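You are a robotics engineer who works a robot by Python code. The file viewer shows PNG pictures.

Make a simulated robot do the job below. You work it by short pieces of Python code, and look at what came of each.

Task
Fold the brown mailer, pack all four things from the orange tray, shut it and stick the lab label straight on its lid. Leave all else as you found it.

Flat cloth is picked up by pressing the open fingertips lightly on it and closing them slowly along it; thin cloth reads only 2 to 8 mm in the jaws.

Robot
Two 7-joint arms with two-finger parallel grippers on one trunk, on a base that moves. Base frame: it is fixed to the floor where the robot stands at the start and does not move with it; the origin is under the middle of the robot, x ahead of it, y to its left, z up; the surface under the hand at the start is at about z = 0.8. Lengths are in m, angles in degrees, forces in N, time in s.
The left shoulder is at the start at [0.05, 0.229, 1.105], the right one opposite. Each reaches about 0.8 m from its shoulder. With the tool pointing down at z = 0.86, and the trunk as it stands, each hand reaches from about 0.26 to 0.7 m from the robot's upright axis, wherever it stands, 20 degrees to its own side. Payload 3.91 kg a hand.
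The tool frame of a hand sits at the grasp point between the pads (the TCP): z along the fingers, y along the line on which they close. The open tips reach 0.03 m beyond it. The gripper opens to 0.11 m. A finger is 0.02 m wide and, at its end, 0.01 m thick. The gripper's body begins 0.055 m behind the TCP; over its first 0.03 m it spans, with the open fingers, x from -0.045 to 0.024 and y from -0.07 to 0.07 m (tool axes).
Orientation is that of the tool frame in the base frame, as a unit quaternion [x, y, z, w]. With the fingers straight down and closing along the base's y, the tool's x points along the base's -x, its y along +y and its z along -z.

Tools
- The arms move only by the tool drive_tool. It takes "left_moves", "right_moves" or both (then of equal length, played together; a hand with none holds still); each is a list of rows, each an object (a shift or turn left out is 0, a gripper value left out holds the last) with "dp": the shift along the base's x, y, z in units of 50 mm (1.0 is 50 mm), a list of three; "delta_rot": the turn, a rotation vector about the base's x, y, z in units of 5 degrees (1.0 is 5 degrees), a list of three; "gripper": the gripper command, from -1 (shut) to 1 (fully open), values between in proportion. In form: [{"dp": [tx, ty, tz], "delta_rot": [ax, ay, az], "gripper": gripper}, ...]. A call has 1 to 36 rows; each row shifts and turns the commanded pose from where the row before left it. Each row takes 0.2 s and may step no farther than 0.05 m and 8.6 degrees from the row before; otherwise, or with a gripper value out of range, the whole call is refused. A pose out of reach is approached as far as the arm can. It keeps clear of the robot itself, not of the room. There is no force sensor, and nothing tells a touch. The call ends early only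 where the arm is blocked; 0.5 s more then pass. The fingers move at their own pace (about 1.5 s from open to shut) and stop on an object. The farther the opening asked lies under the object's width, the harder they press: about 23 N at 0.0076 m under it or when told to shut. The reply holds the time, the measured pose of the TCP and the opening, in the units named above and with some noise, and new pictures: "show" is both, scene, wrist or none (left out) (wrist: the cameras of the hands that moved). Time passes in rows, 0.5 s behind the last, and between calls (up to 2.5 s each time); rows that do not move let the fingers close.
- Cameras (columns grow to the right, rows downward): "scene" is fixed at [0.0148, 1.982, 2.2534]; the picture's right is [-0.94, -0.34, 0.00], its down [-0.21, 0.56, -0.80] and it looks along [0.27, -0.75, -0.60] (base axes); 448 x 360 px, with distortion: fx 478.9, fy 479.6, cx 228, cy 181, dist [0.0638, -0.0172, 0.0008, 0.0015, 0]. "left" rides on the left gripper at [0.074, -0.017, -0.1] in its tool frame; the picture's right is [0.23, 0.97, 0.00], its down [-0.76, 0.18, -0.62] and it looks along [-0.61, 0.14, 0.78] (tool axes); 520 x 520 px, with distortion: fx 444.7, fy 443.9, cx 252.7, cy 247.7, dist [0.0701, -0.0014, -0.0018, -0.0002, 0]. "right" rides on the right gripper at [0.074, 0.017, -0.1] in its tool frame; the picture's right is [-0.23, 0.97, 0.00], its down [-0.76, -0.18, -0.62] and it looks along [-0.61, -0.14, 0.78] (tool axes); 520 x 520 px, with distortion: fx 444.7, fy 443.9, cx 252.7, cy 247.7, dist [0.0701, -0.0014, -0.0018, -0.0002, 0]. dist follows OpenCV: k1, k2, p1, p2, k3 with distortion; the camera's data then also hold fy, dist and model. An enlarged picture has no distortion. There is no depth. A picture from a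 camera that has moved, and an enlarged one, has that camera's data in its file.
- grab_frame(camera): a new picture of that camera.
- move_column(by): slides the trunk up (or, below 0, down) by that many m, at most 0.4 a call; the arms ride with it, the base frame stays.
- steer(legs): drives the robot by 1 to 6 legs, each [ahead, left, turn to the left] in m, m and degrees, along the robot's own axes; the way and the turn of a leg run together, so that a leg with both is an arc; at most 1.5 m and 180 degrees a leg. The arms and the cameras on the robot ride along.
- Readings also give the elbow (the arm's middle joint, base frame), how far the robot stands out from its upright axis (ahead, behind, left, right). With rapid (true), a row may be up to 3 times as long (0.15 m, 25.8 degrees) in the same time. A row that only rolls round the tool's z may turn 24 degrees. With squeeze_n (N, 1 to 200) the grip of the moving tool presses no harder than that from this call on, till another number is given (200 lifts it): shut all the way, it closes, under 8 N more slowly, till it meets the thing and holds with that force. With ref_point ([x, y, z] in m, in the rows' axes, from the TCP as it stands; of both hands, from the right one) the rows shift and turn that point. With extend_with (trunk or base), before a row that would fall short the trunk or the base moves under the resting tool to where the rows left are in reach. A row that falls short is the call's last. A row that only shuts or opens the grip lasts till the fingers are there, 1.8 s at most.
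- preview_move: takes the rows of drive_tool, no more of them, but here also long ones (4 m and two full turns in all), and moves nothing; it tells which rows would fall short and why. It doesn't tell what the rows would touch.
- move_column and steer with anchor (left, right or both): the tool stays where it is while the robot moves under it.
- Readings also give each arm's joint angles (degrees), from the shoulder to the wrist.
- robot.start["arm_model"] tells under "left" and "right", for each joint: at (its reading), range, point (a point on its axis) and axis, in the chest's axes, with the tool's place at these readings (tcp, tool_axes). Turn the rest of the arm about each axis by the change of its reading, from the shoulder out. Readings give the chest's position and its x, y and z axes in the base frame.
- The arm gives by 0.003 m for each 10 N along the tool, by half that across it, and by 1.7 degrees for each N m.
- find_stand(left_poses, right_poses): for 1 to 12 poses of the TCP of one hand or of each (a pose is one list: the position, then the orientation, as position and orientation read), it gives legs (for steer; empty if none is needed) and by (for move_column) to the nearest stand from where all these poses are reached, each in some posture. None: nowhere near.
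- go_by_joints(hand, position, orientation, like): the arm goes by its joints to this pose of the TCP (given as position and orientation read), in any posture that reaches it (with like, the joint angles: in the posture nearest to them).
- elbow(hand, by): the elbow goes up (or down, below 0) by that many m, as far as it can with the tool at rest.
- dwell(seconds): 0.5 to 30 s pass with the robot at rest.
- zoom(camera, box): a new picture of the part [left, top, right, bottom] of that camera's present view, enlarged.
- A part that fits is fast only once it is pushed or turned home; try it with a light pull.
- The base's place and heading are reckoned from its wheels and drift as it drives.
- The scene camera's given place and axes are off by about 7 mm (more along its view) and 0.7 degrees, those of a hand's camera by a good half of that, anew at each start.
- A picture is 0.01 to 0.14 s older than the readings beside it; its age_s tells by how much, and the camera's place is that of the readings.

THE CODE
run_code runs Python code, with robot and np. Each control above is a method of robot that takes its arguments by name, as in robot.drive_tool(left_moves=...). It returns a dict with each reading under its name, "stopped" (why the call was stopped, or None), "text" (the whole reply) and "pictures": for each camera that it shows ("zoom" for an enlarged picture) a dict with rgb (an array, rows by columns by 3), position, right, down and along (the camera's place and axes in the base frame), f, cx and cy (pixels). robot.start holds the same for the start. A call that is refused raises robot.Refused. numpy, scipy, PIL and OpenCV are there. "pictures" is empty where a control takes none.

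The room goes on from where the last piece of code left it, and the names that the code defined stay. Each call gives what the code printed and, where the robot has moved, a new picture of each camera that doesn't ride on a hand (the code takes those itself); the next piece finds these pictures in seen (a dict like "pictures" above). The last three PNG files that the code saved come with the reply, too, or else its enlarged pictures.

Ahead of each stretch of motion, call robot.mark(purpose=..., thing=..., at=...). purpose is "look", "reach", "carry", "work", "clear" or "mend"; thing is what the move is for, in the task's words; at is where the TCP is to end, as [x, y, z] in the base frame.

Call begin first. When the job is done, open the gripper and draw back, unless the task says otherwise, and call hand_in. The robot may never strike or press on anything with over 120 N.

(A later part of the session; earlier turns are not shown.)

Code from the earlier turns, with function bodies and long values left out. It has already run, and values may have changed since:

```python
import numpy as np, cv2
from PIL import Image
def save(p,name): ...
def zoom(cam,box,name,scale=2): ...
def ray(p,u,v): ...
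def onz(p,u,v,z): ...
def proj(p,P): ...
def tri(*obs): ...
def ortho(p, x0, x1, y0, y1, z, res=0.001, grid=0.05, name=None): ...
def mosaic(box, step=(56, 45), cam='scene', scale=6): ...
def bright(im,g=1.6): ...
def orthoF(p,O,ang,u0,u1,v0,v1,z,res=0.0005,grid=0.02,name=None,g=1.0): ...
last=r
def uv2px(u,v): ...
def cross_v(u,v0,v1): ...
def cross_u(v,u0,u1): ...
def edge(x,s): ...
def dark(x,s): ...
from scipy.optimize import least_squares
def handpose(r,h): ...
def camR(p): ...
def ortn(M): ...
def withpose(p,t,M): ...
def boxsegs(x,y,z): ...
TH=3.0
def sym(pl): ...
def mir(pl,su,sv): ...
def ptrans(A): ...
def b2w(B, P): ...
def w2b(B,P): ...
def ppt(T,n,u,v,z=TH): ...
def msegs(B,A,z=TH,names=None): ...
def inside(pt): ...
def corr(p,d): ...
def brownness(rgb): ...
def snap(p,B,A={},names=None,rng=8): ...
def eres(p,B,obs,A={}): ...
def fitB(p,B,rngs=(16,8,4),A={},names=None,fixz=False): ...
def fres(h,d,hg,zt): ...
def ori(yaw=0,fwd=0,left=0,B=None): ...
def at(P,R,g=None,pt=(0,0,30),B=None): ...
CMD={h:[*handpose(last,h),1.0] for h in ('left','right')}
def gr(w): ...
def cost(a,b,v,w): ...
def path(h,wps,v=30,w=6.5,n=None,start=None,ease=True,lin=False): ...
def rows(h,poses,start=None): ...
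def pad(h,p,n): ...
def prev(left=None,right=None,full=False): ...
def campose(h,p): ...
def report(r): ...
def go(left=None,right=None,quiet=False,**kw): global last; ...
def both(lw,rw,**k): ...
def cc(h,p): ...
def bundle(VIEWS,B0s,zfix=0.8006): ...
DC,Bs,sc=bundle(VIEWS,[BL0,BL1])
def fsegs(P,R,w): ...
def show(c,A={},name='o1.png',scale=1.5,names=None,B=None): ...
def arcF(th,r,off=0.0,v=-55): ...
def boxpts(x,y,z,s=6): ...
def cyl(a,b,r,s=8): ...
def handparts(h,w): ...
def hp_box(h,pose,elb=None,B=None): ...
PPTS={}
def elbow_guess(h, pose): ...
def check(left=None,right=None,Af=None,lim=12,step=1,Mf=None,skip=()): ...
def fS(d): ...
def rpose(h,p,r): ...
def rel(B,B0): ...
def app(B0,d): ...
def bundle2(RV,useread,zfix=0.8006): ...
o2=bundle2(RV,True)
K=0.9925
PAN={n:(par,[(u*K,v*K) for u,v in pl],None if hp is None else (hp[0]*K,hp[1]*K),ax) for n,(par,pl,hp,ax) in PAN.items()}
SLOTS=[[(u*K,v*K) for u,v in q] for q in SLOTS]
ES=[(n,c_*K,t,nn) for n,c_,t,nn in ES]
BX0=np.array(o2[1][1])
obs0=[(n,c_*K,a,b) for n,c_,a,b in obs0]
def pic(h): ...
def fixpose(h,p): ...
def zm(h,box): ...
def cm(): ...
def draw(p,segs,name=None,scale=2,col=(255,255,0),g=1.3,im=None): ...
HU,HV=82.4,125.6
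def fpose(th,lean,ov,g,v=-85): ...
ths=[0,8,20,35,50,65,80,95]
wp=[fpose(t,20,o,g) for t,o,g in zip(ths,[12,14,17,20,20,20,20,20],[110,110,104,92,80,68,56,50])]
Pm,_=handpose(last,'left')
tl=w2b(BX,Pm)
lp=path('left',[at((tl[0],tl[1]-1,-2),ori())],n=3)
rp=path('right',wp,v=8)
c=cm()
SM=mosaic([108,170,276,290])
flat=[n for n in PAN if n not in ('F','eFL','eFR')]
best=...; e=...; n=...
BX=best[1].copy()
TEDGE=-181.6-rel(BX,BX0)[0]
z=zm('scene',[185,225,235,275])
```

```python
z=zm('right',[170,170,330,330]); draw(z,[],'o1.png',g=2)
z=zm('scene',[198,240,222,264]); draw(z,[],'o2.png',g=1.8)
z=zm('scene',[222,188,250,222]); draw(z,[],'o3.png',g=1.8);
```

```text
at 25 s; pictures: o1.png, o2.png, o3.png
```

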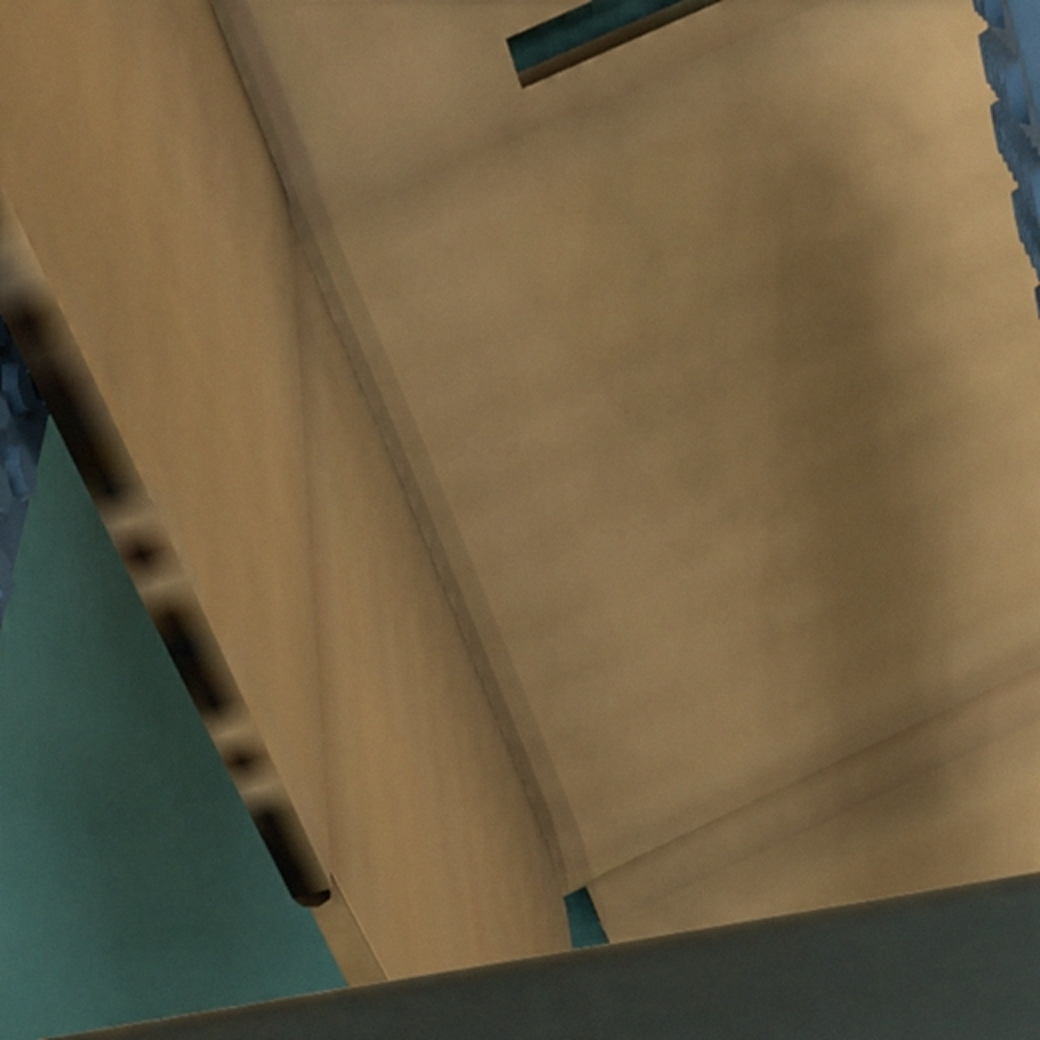

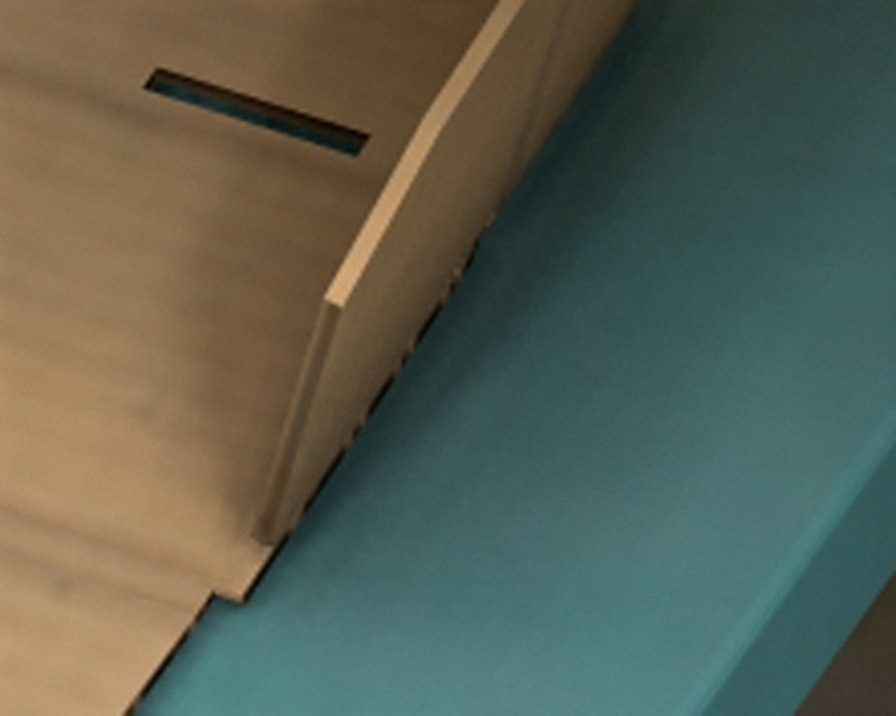

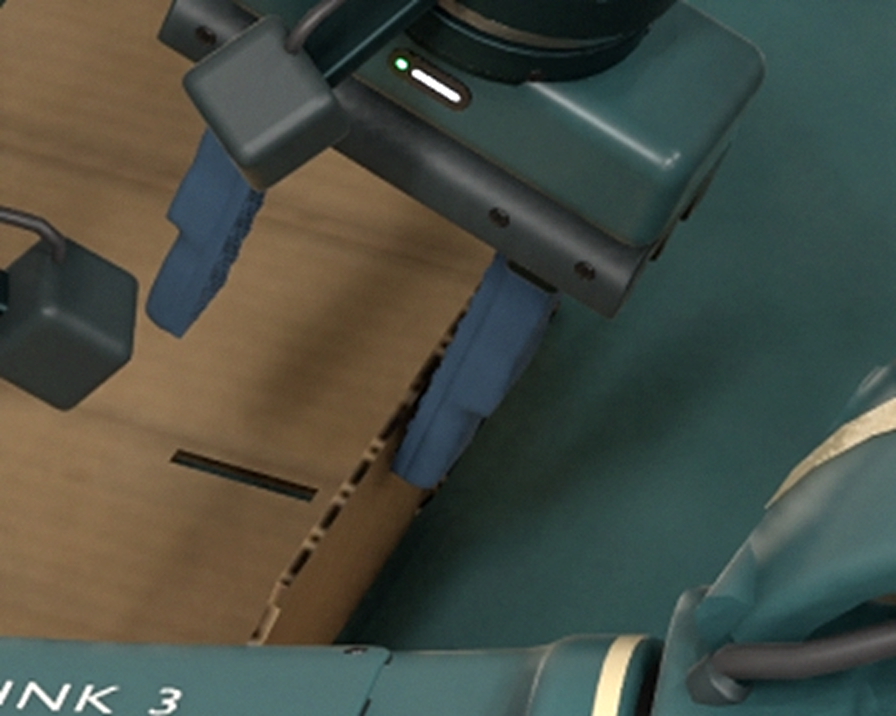

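```python
def dW(d,B=None): B=BX if B is None else B; return b2w(B,d)-np.array(B[:3])
def shift(h,d,g=None): return (CMD[h][0]+dW(d),CMD[h][1],g)
def fitA(h,p,A,keys,pts,B=None):
    """pts: (panel,u,v,z,pixel)"""
    B=BX if B is None else B; q=cc(h,p)
    def f(x):
        T=ptrans({**A,**dict(zip(keys,x))}); return np.concatenate([proj(q,b2w(B,ppt(T,n,u,v,z)))[0]-np.array(px) for n,u,v,z,px in pts])
    s=least_squares(f,[A.get(k,0) for k in keys]); return dict(zip(keys,s.x.round(1))),s.fun.round(1)
def fan(p,h,pan,a,b,A,angs,z=TH,name='o1.png',scale=2):
    im=None; q=cc(h,p)
    for t in angs:
        T=ptrans({**A,pan:t}); P=b2w(BX,[ppt(T,pan,*a,z),ppt(T,pan,*b,z)])
        im=draw(q,[(P[0],P[1])],scale=scale,im=im,col=(255,255,0) if t%10==0 else (255,80,80))
        uv=proj(q,P[1])[0]*scale
        if t%10==0: cv2.putText(im,str(t),(int(uv[0]),int(uv[1])+12),0,0.45,(255,255,255),1)
    Image.fromarray(im).save(name)
Rh=c['right']; fan(Rh,'right','F',(-160.3,-50),(-160.3,-122.3),{},range(50,101,5),name='o2.png')
rp=path('right',[shift('right',(-14,0,-3))],n=3)
robot.mark(purpose='work',thing='brown mailer: ease the front wall to see its spring',at=list(rp[-1][0]))
r=go(None,rp); c=cm()
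fan(c['right'],'right','F',(-160.3,-50),(-160.3,-122.3),{},range(50,101,5))
```

```text
left tip [24.  21.4  1.9] meas-cmd [2.3 2.4 3.9] [ 0.  -0.2 -0.2] grip 109.8 q [  82   18  -96   90  -98   82 -107] elb [-68. 304. 266.]
right tip [-87.2 -81.9  64.8] meas-cmd [-2.8  1.2 -0. ] [0.1 0.  0.1] grip 50.4 q [  83   32  -92  134 -118   93   10] elb [-139. -379.  275.]
t 26.3 stopped None chest z 1.1087
at 26 s; pictures: scene, o2.png, o1.png
```

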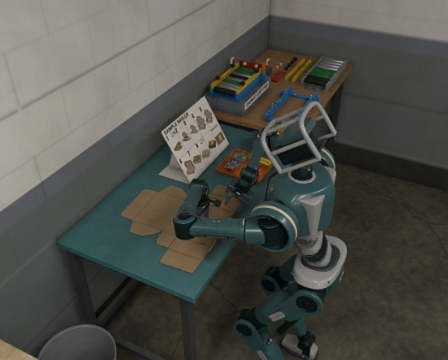

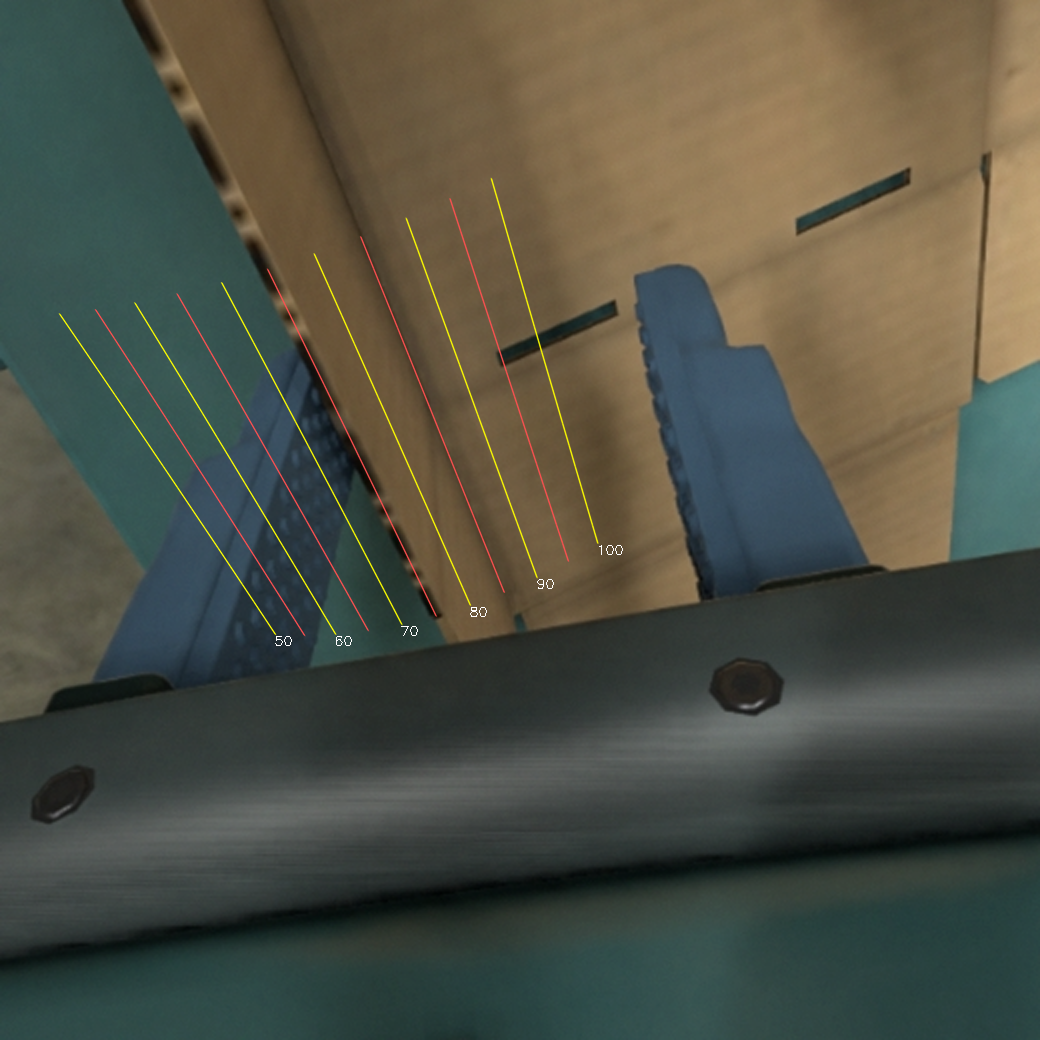

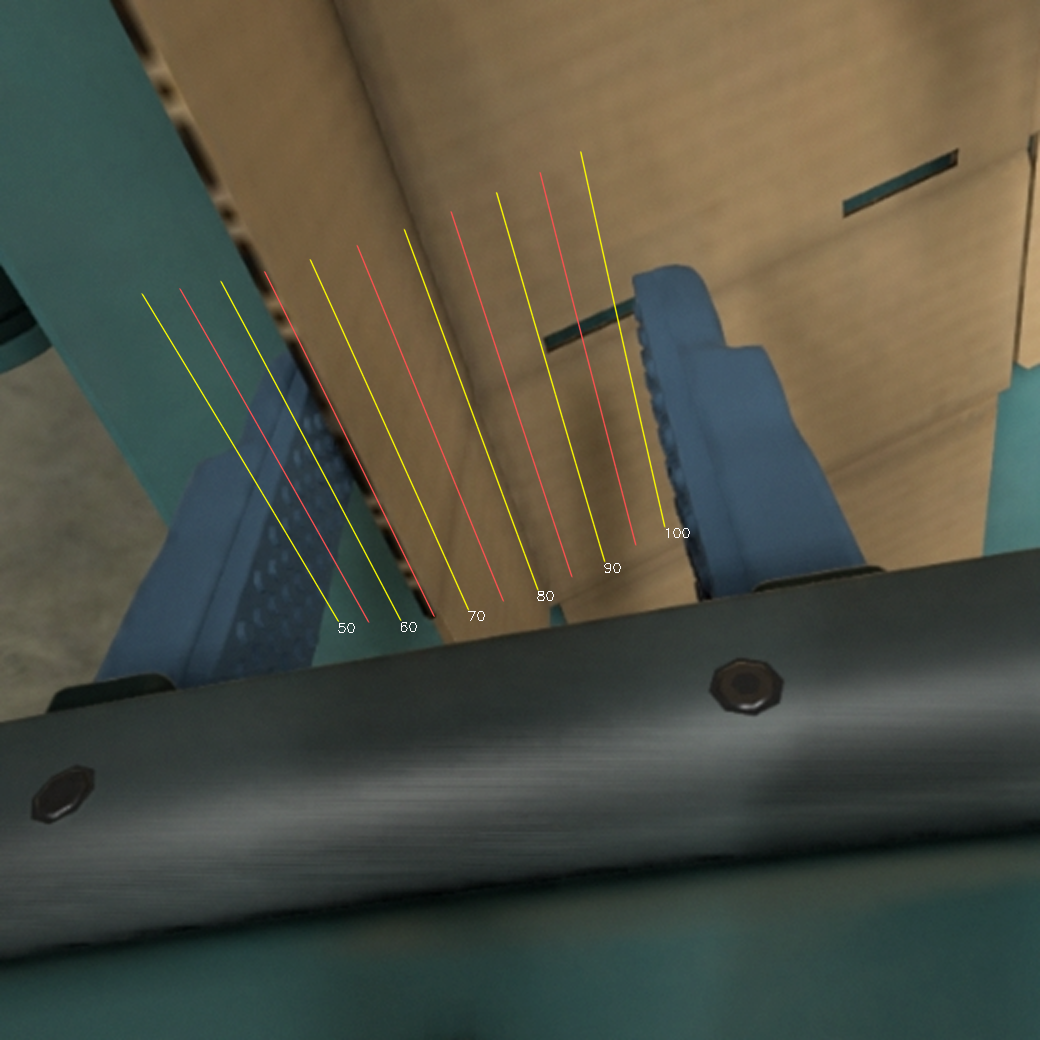

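```python
rp=path('right',[shift('right',(-17,0,-10))],n=3)
robot.mark(purpose='work',thing='brown mailer: ease the front wall to see its spring',at=list(rp[-1][0]))
r=go(None,rp); c=cm()
fan(c['right'],'right','F',(-160.3,-50),(-160.3,-122.3),{},range(35,91,5))
```

```text
left tip [24.  21.4  1.9] meas-cmd [2.3 2.4 3.9] [ 0.  -0.2 -0.2] grip 109.8 q [  82   18  -96   90  -98   82 -107] elb [-69. 305. 265.]
right tip [-101.6  -81.4   55.5] meas-cmd [-0.2  1.8  0.7] [0.1 0.  0.1] grip 50.1 q [  83   32  -94  136 -120   93   14] elb [-139. -378.  273.]
t 27.4 stopped None chest z 1.1078
at 27 s; pictures: scene, o1.png
```

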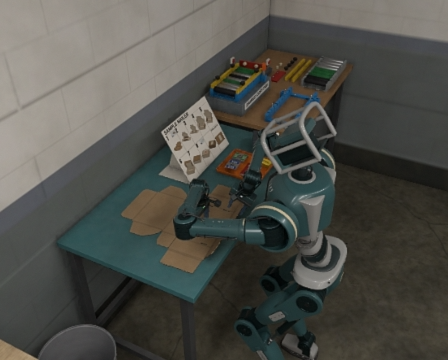

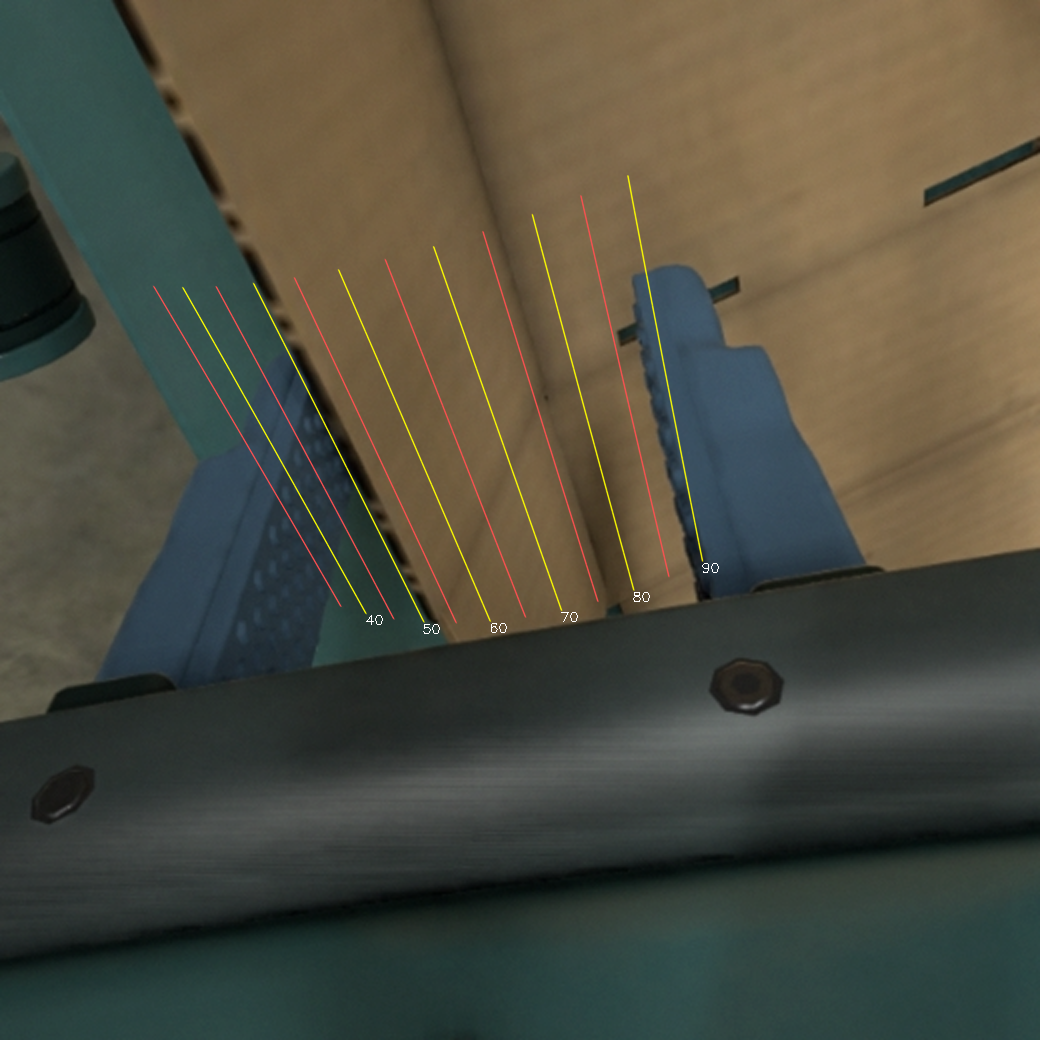

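```python
rp=path('right',[shift('right',(-10,0,-9))],n=2)
robot.mark(purpose='work',thing='brown mailer: ease the front wall to see its spring',at=list(rp[-1][0]))
r=go(None,rp); c=cm()
fan(c['right'],'right','F',(-160.3,-50),(-160.3,-122.3),{},range(30,81,5))
SM=mosaic([108,170,276,290]); Bf,n,e=fitB(cc('scene',SM),BX,rngs=(8,4),fixz=True,names=flat); print(n,e,np.round(rel(Bf,BX),2))
```

```text
left tip [24.  21.4  1.9] meas-cmd [2.3 2.4 3.9] [ 0.  -0.2 -0.2] grip 109.8 q [  82   18  -96   90  -98   82 -107] elb [-69. 305. 265.]
right tip [-113.3  -81.6   44.8] meas-cmd [-1.9  1.5 -1.1] [ 0.2 -0.1  0.3] grip 50.2 q [  81   31  -96  138 -122   94   16] elb [-135. -375.  263.]
t 28.1 stopped None chest z 1.1078
214 0.18293161346612696 [ 0.   -0.03  0.  ]
at 28 s; pictures: scene, o1.png
```

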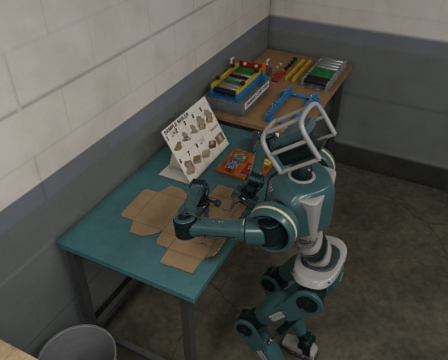

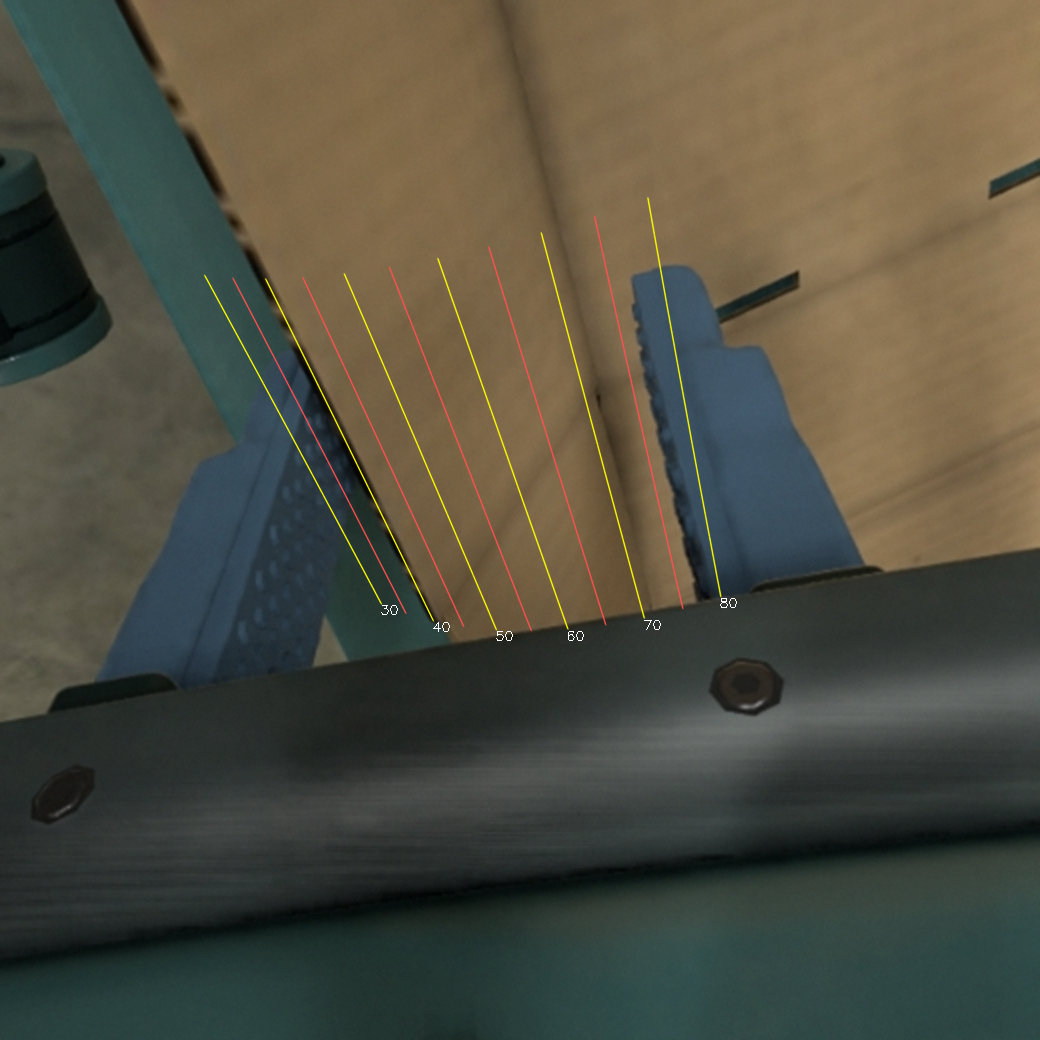

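```python
rp=path('right',[shift('right',(-9,0,-11))],n=2)
robot.mark(purpose='work',thing='brown mailer: ease the front wall to see its spring',at=list(rp[-1][0]))
r=go(None,rp); c=cm()
fan(c['right'],'right','F',(-160.3,-50),(-160.3,-122.3),{},range(20,71,5))
z=zm('scene',[195,225,235,275]); im=None
for t in (20,30,40): im=draw(cc('scene',z),msegs(BX,{'F':t},names=['eFL']),im=im,g=1.8,name='o2.png')
```

```text
left tip [24.  21.4  1.9] meas-cmd [2.3 2.4 3.9] [ 0.  -0.2 -0.2] grip 109.8 q [  82   18  -96   90  -98   82 -107] elb [-69. 305. 265.]
right tip [-120.7  -81.    33.4] meas-cmd [-0.4  2.2 -1.5] [ 0.1 -0.2  0.2] grip 49.8 q [  80   31  -98  139 -125   94   17] elb [-138. -373.  258.]
t 29.0 stopped None chest z 1.1078
at 29 s; pictures: scene, o1.png, o2.png
```

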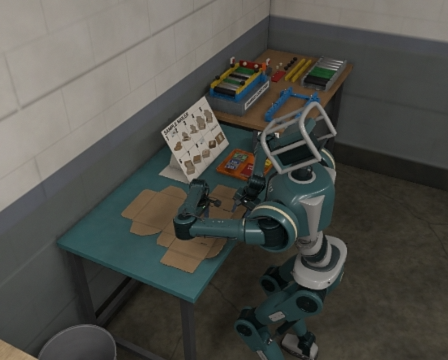

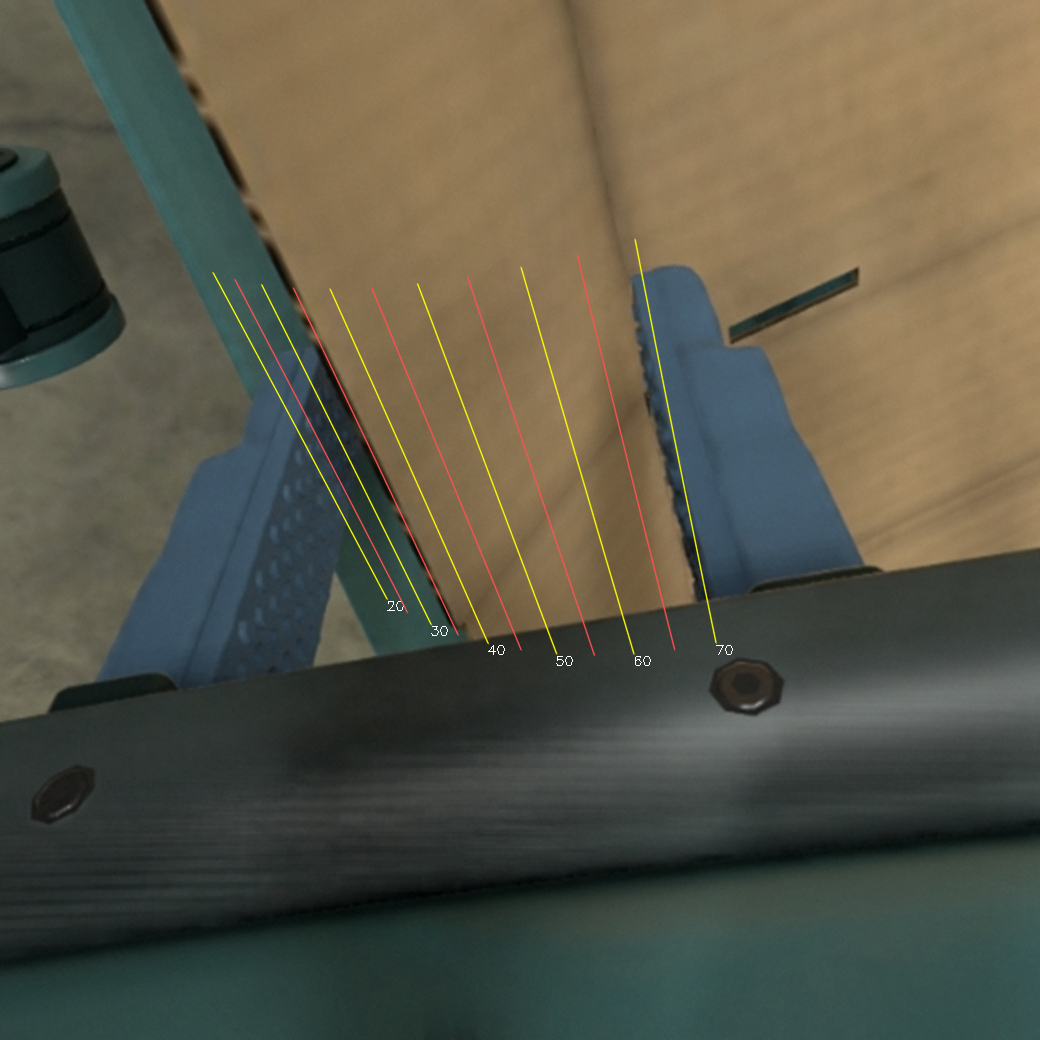

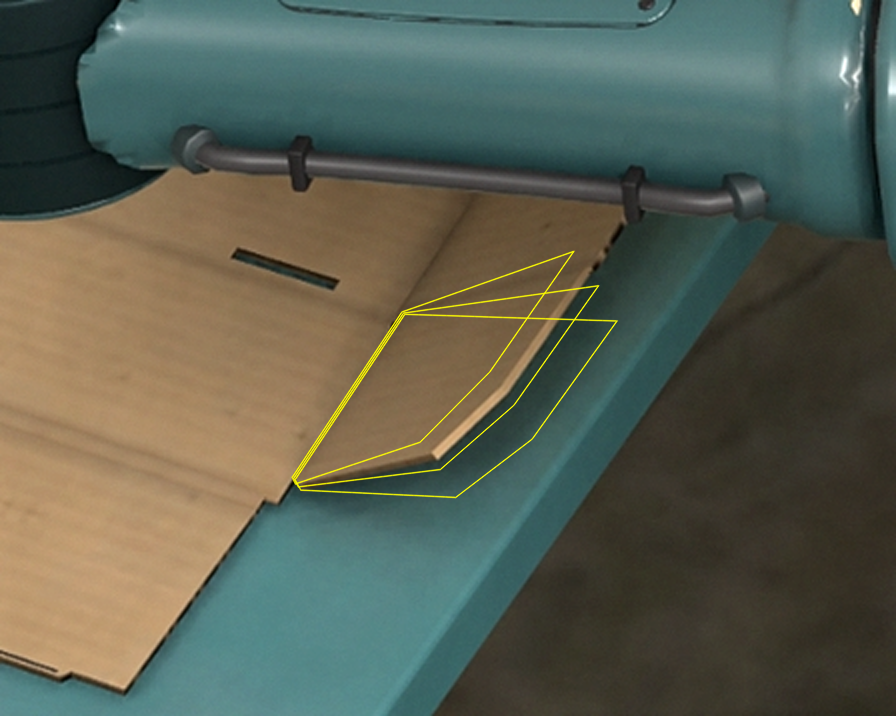

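```python
def resync(h,keepz=False):
    P,R=handpose(last,h); z=CMD[h][0][2]; CMD[h][0]=P.copy()
    if keepz: CMD[h][0][2]=z
lp=path('left',[at((22,20,9),ori()),at((58,40,10),ori()),at((62,42,-6),ori())],v=[8,14,7])
ths=[35,50,65,80,95,110,122,131]
def fwp(t,v=-80): return fpose(t,np.interp(t,[80,130],[20,30]),21,50,v=v)
rp=[tuple(CMD['right'])]*len(lp)+path('right',[fwp(t) for t in ths],v=9)
prev(lp,rp); check(lp,rp,lambda i:{'F':np.interp(i,[len(lp),len(rp)-1],[35,131])},lim=20)
```

```text
21 rows: every row is in reach
21 rows; close: {'Lfing-table': (-6.0, 7), 'Lfing-base': (-1.0, 7), 'Rfing-F': (-1.0, 19), 'Lfing-B': (8.9, 20), 'Lfing-SL': (17.1, 20), 'Lfing-eBL': (18.7, 20)}
at 29 s; pictures: scene
```

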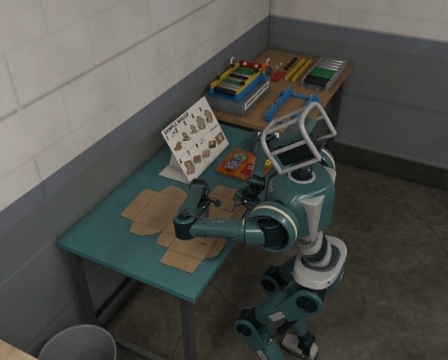

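```python
robot.mark(purpose='work',thing='brown mailer: over-fold the front wall',at=list(rp[-1][0]))
r=go(lp,rp); c=cm()
def look(A,names=None,box=[108,150,276,290],rngs=(10,6,4),upd=True,name='o2.png',scale=1.3):
    global SM,BX,TEDGE
    SM=mosaic(box)
    if names:
        Bf,n,e=fitB(cc('scene',SM),BX,rngs=rngs,fixz=True,names=names,A=A); print('fit',n,round(e,2),np.round(rel(Bf,BX),2))
        if upd and n>25 and e<0.6: BX=Bf.copy(); TEDGE=-181.6-rel(BX,BX0)[0]
    draw(cc('scene',SM),msegs(BX,A),name,scale=scale,g=1.6)
look({'F':130},flat)
fan(c['right'],'right','F',(-160.3,-50),(-160.3,-122.3),{},range(100,151,5))
```

```text
left tip [63.9 42.4  2.8] meas-cmd [1.7 0.4 8.8] [ 0.1 -0.5  0.4] grip 109.8 q [  82   19  -95   82  -96   82 -112] elb [-72. 306. 266.]
right tip [-26.1 -79.5  59. ] meas-cmd [-1.4  0.4  1.2] [0.3 0.4 0.1] grip 50.7 q [  84   32  -96  128 -130   88    4] elb [-139. -379.  273.]
t 33.5 stopped None chest z 1.1082
fit 195 0.17 [ 1.24 -1.17  0.64]
at 34 s; pictures: scene, o2.png, o1.png
```

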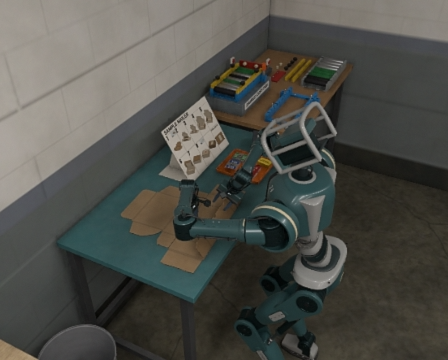

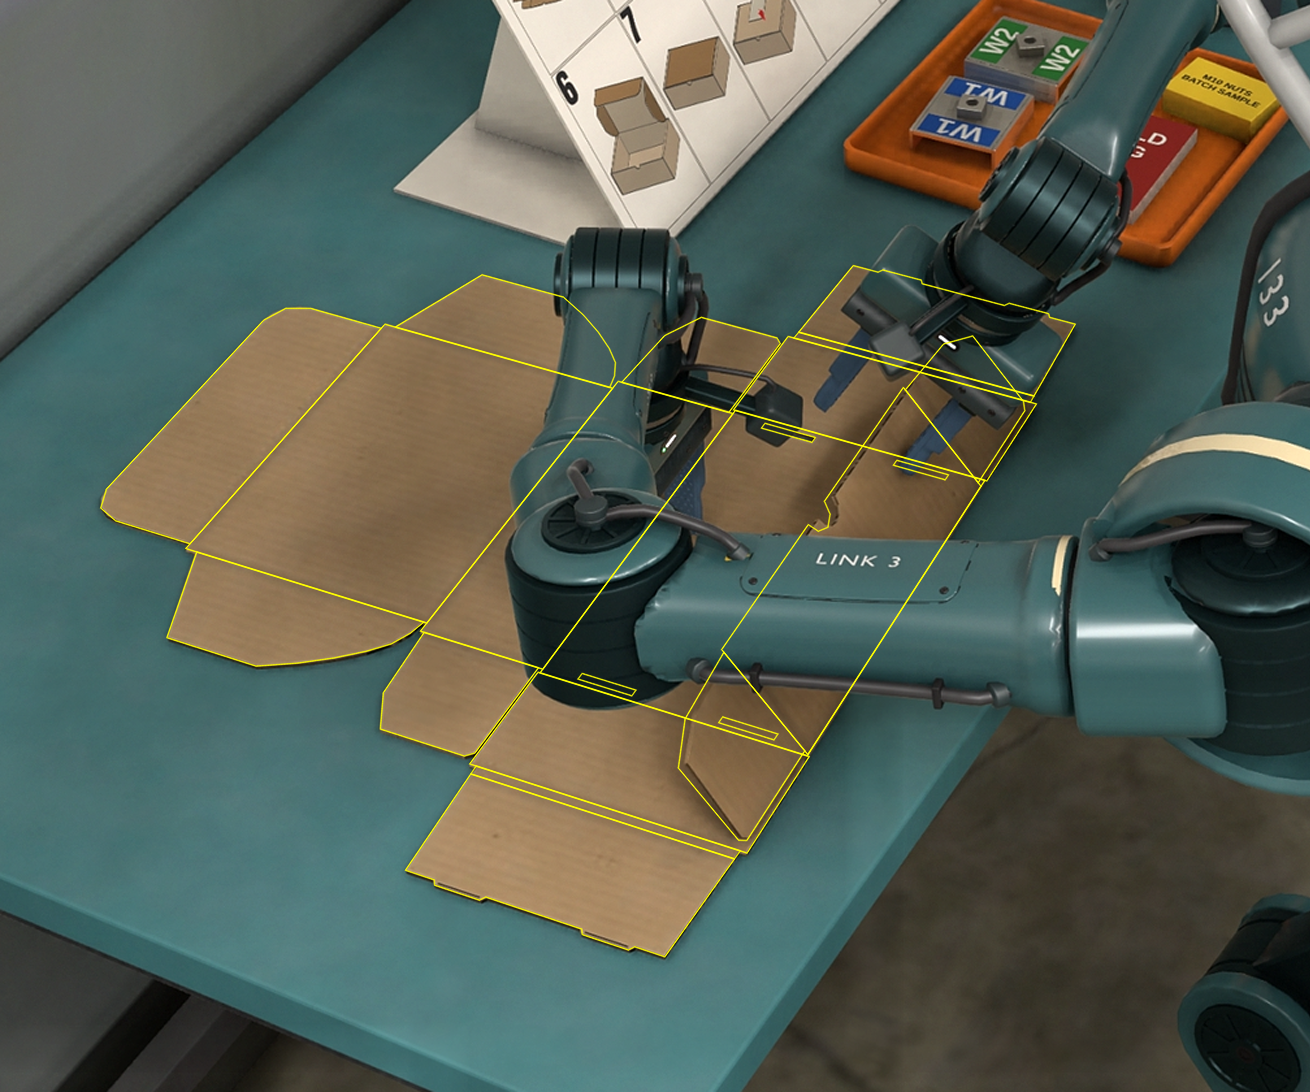

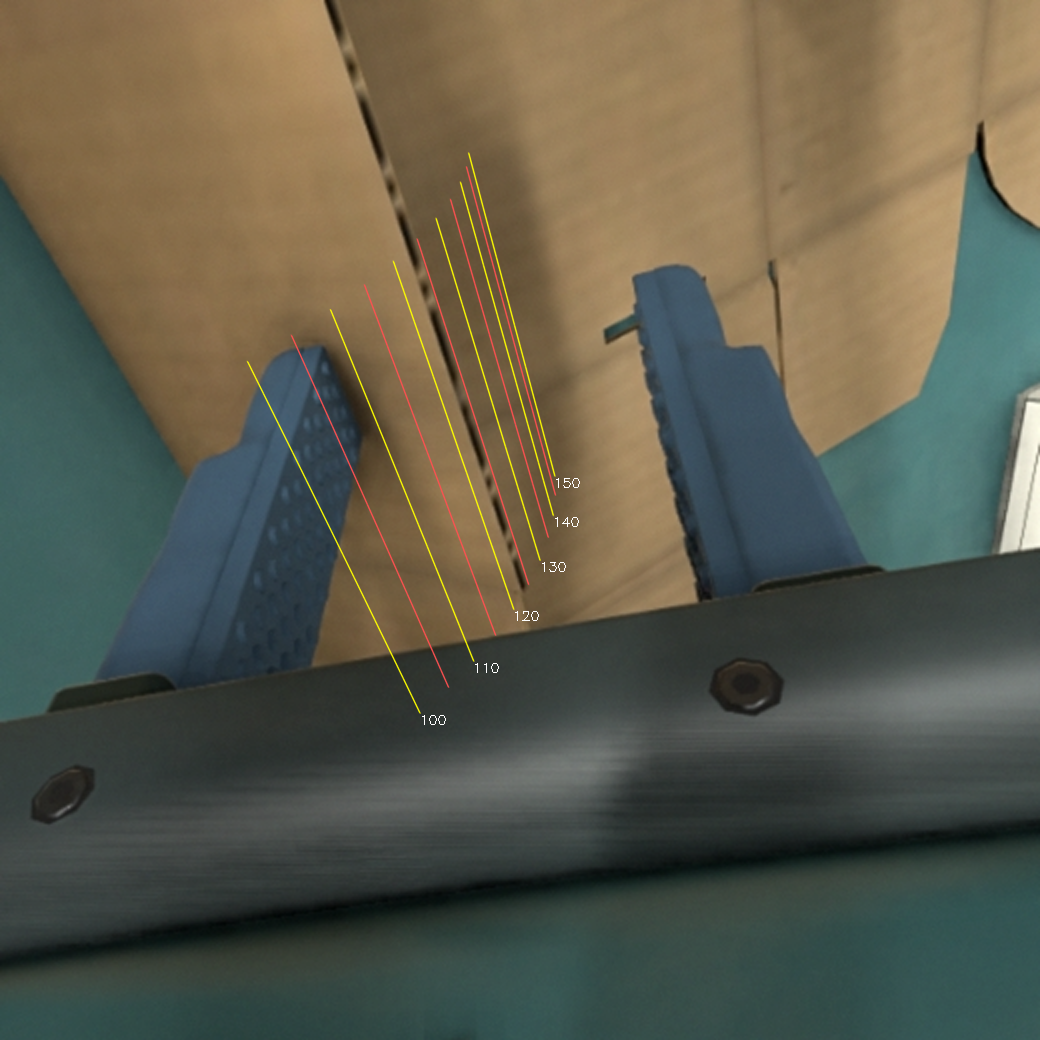

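```python
rp=path('right',[fwp(t) for t in (115,100,85,72)],v=14)
robot.mark(purpose='work',thing='brown mailer: let the front wall spring back',at=list(rp[-1][0]))
r=go(None,rp); c=cm()
look({'F':85},flat)
fan(c['right'],'right','F',(-160.3,-50),(-160.3,-122.3),{},range(60,111,5))
```

```text
left tip [63.1 42.8  2.8] meas-cmd [1.7 0.4 8.8] [ 0.  -0.3  0.4] grip 109.8 q [  82   19  -95   82  -96   82 -112] elb [-68. 310. 265.]
right tip [-80.4 -78.   63.3] meas-cmd [-2.4  2.1 -0.4] [-0.3  0.1 -0.1] grip 49.9 q [  85   33  -94  132 -117   90    6] elb [-149. -380.  281.]
t 35.5 stopped None chest z 1.108
fit 205 0.17 [ 0.01 -0.01  0.  ]
at 36 s; pictures: scene, o2.png, o1.png
```

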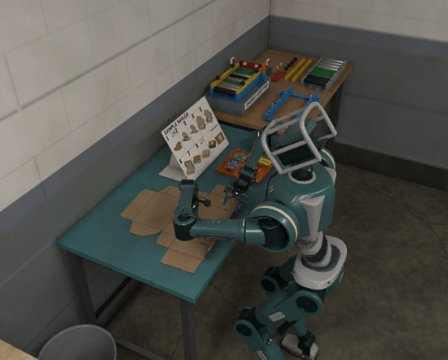

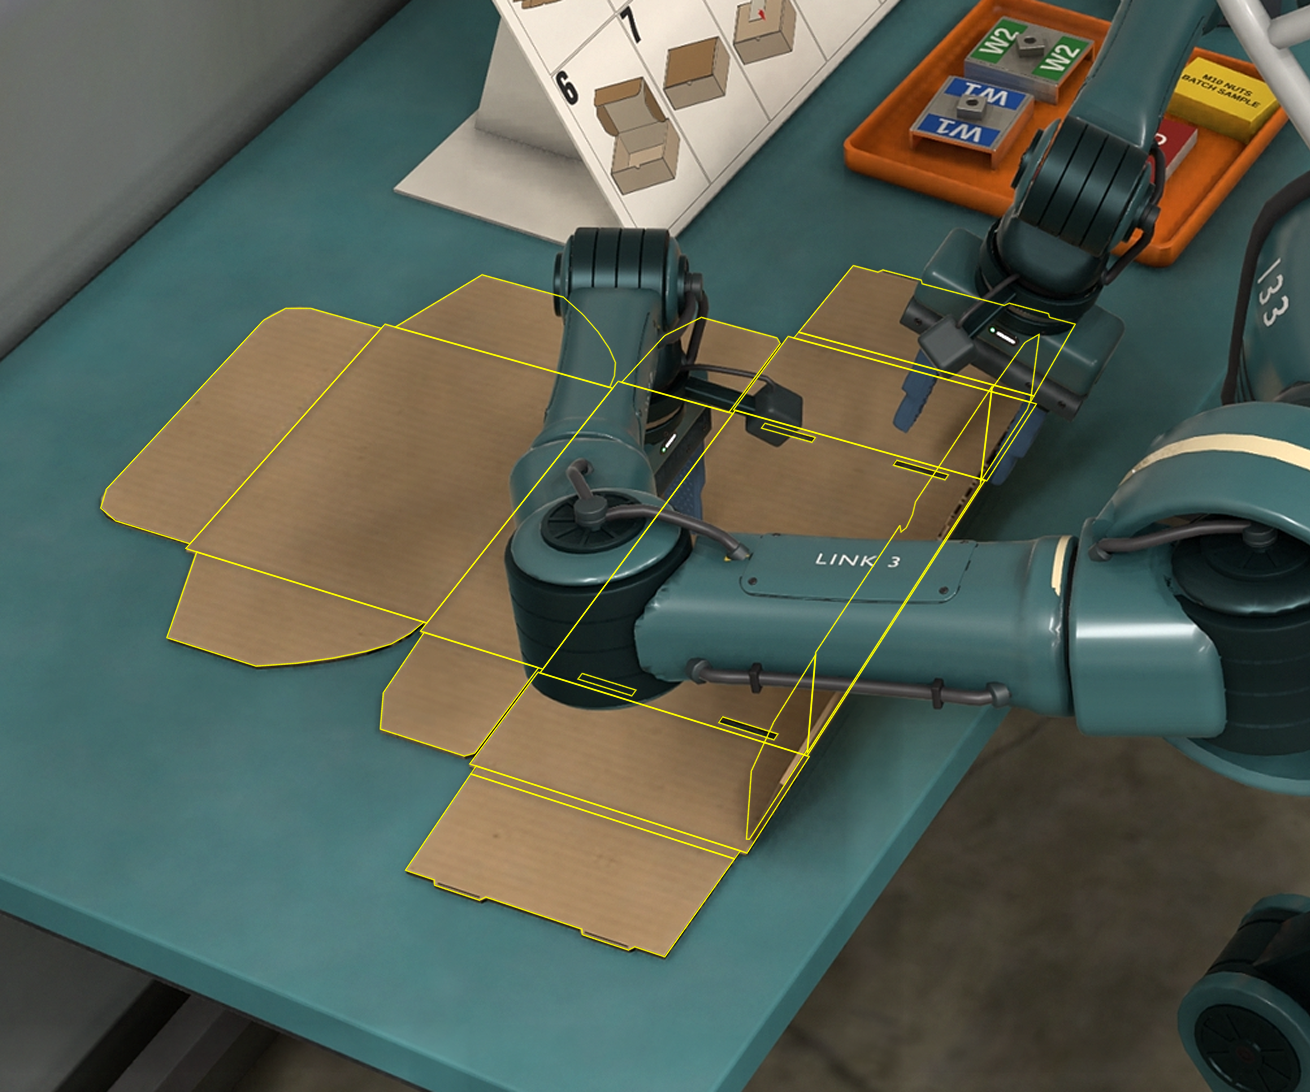

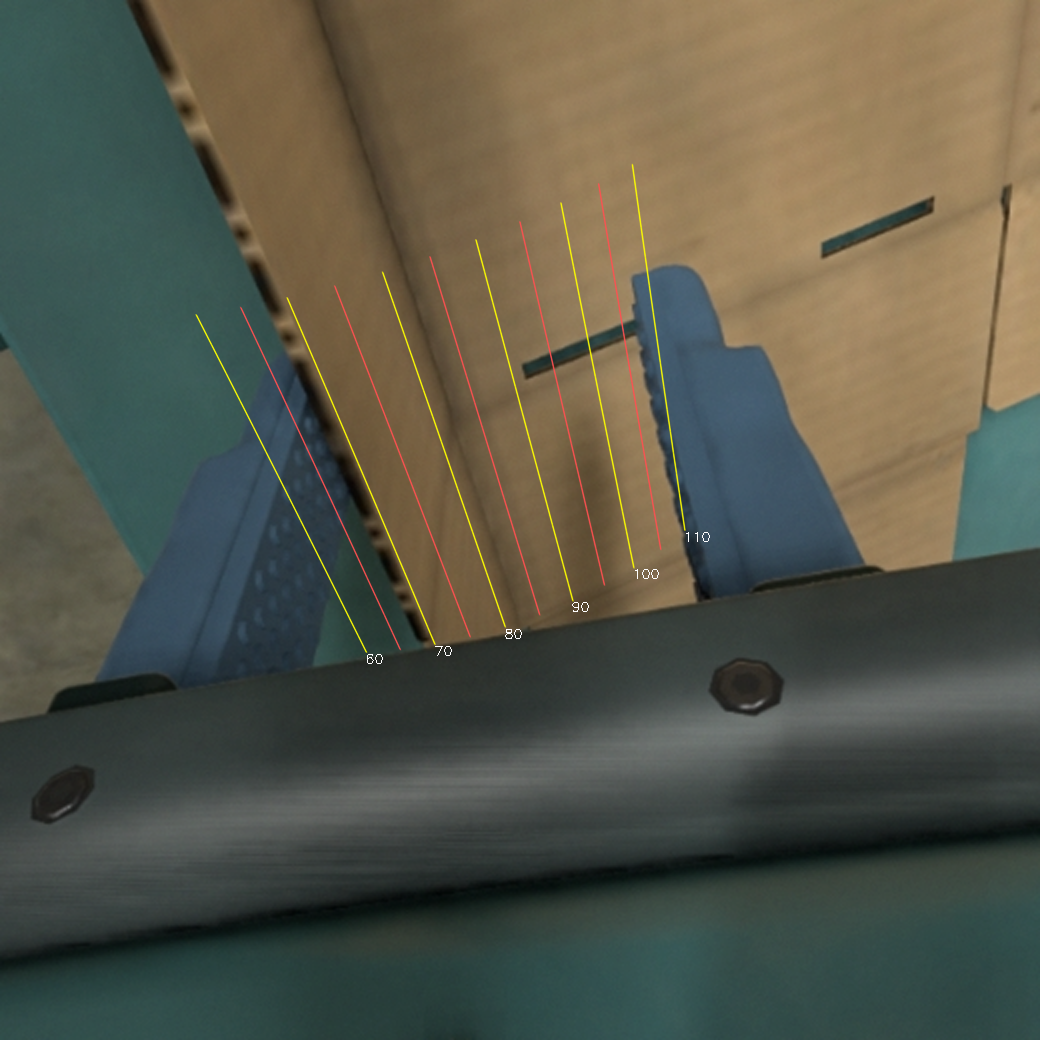

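```python
rp=path('right',[fwp(55)],n=3)
robot.mark(purpose='work',thing='brown mailer: let the front wall spring back',at=list(rp[-1][0]))
r=go(None,rp); c=cm()
fan(c['right'],'right','F',(-160.3,-50),(-160.3,-122.3),{},range(40,91,5))
z=zm('scene',[195,225,235,275]); im=None
for t in (50,60,70): im=draw(cc('scene',z),msegs(BX,{'F':t},names=['eFL']),im=im,g=1.8,name='o2.png')
```

```text
left tip [63.1 42.9  2.8] meas-cmd [1.7 0.4 8.8] [ 0.  -0.3  0.4] grip 109.8 q [  82   19  -95   82  -96   82 -112] elb [-68. 310. 265.]
right tip [-100.5  -77.9   51.7] meas-cmd [-2.8  2.1 -1.5] [-0.  0. -0.] grip 50.1 q [  83   33  -95  136 -120   91    9] elb [-146. -377.  273.]
t 36.6 stopped None chest z 1.108
at 37 s; pictures: scene, o1.png, o2.png
```

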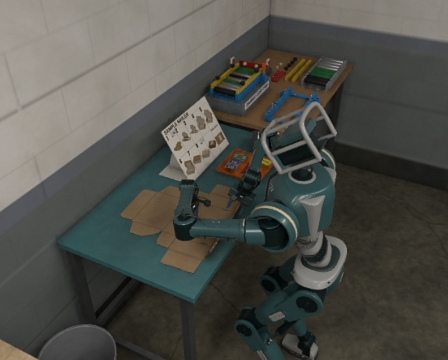

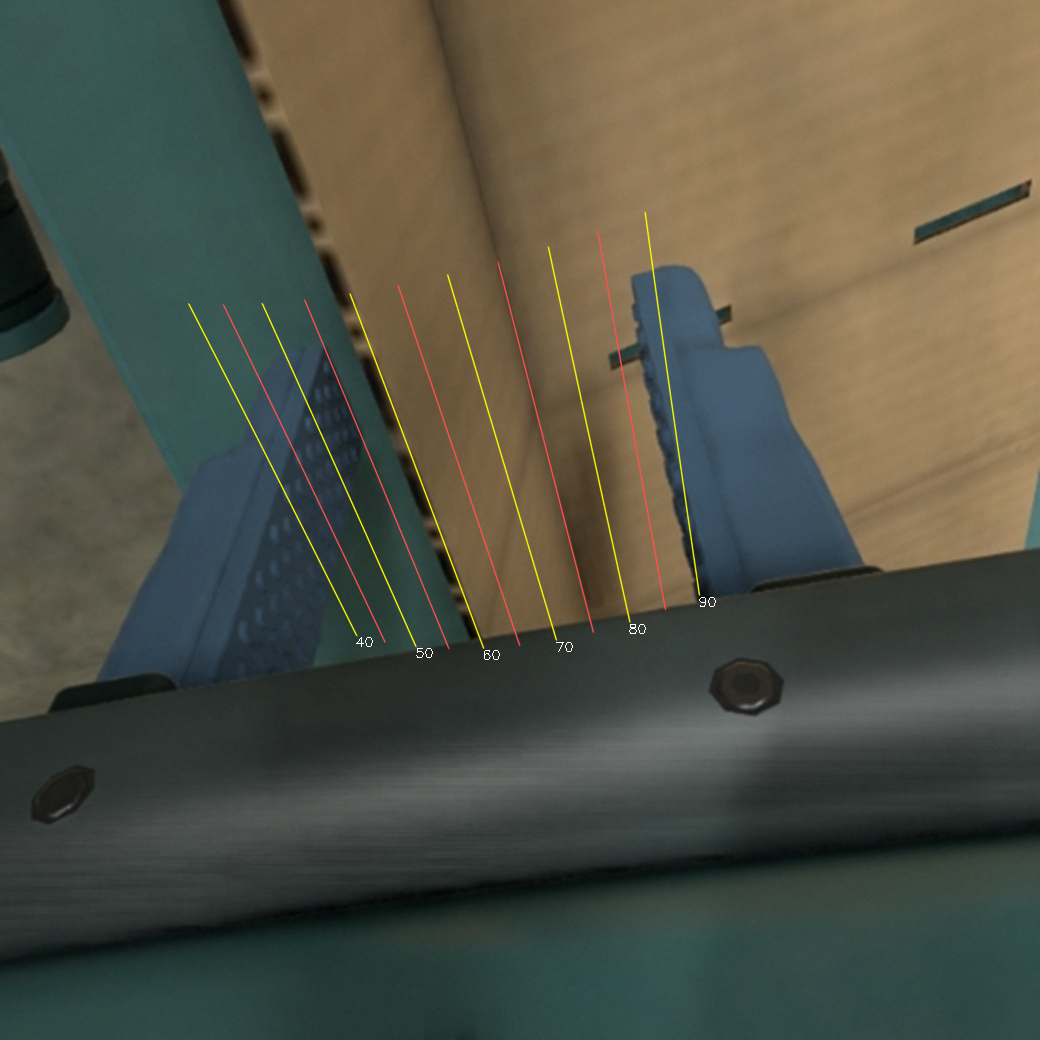

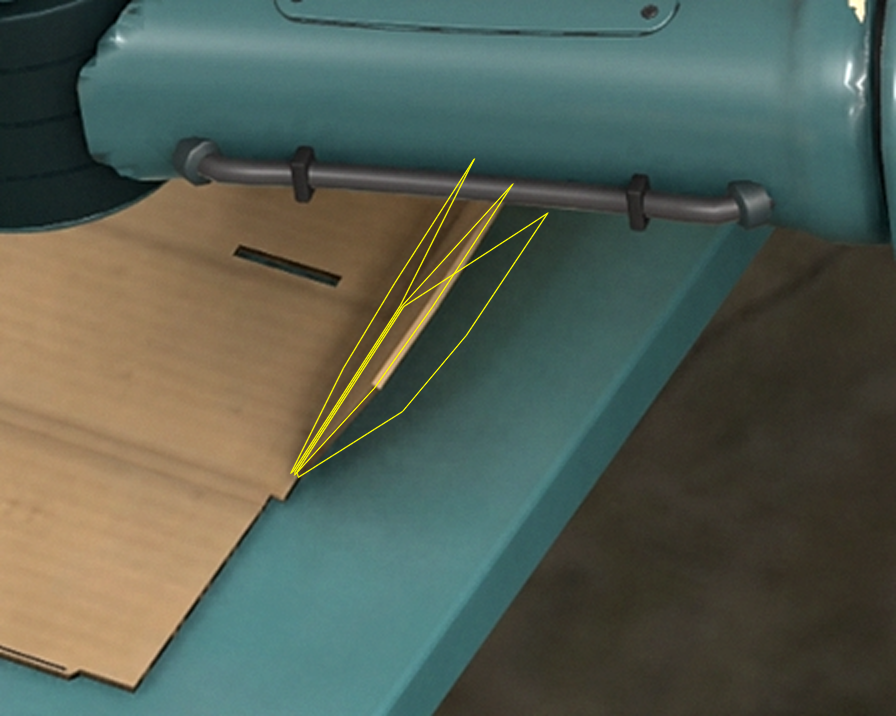

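```python
def fpose2(th,lean,r=57,g=50,v=-92):
    t,l=np.radians(th),np.radians(lean); h=np.array([-HU,1.5]); d=np.array([-np.cos(t),np.sin(t)]); nrm=np.array([-np.sin(t),-np.cos(t)])
    if th<=90-lean: return fpose(th,lean,77.9-r,g,v)
    C=h+r*d+1.5*nrm; ey=np.array([np.cos(l),np.sin(l)])
    C=C+nrm*max(0,9*(ey@nrm))      # the finger's back corner touches first
    return at((C[0],v,C[1]),ori(yaw=-90,fwd=lean),gr(g),pt=(0,-g/2,30))
ths=[60,75,90,105,120,135,150,163,172,178]
wp=[fpose2(t,np.interp(t,[75,150],[20,38]),v=np.interp(t,[60,75],[-88,-92])) for t in ths]
rp=path('right',wp,v=[10]*7+[8,6,4])
prev(None,rp); check(None,rp,lambda i:{'F':np.interp(i,[0,len(rp)-4,len(rp)-1],[60,160,178])},lim=20)
```

```text
15 rows: every row is in reach
15 rows; close: {'Lfing-table': (-6.0, 0), 'Lfing-base': (-0.9, 14), 'Lfing-B': (8.9, 0), 'Lfing-eBL': (18.4, 0), 'Lfing-SL': (16.5, 14), 'Rfing-F': (-1.0, 8), 'Rfing-eFR': (18.8, 13), 'Lcam-Rcam': (9.1, 14), 'Rfing-base': (1.4, 14), 'Rfing-table': (4.1, 14)}
at 37 s; pictures: scene
```

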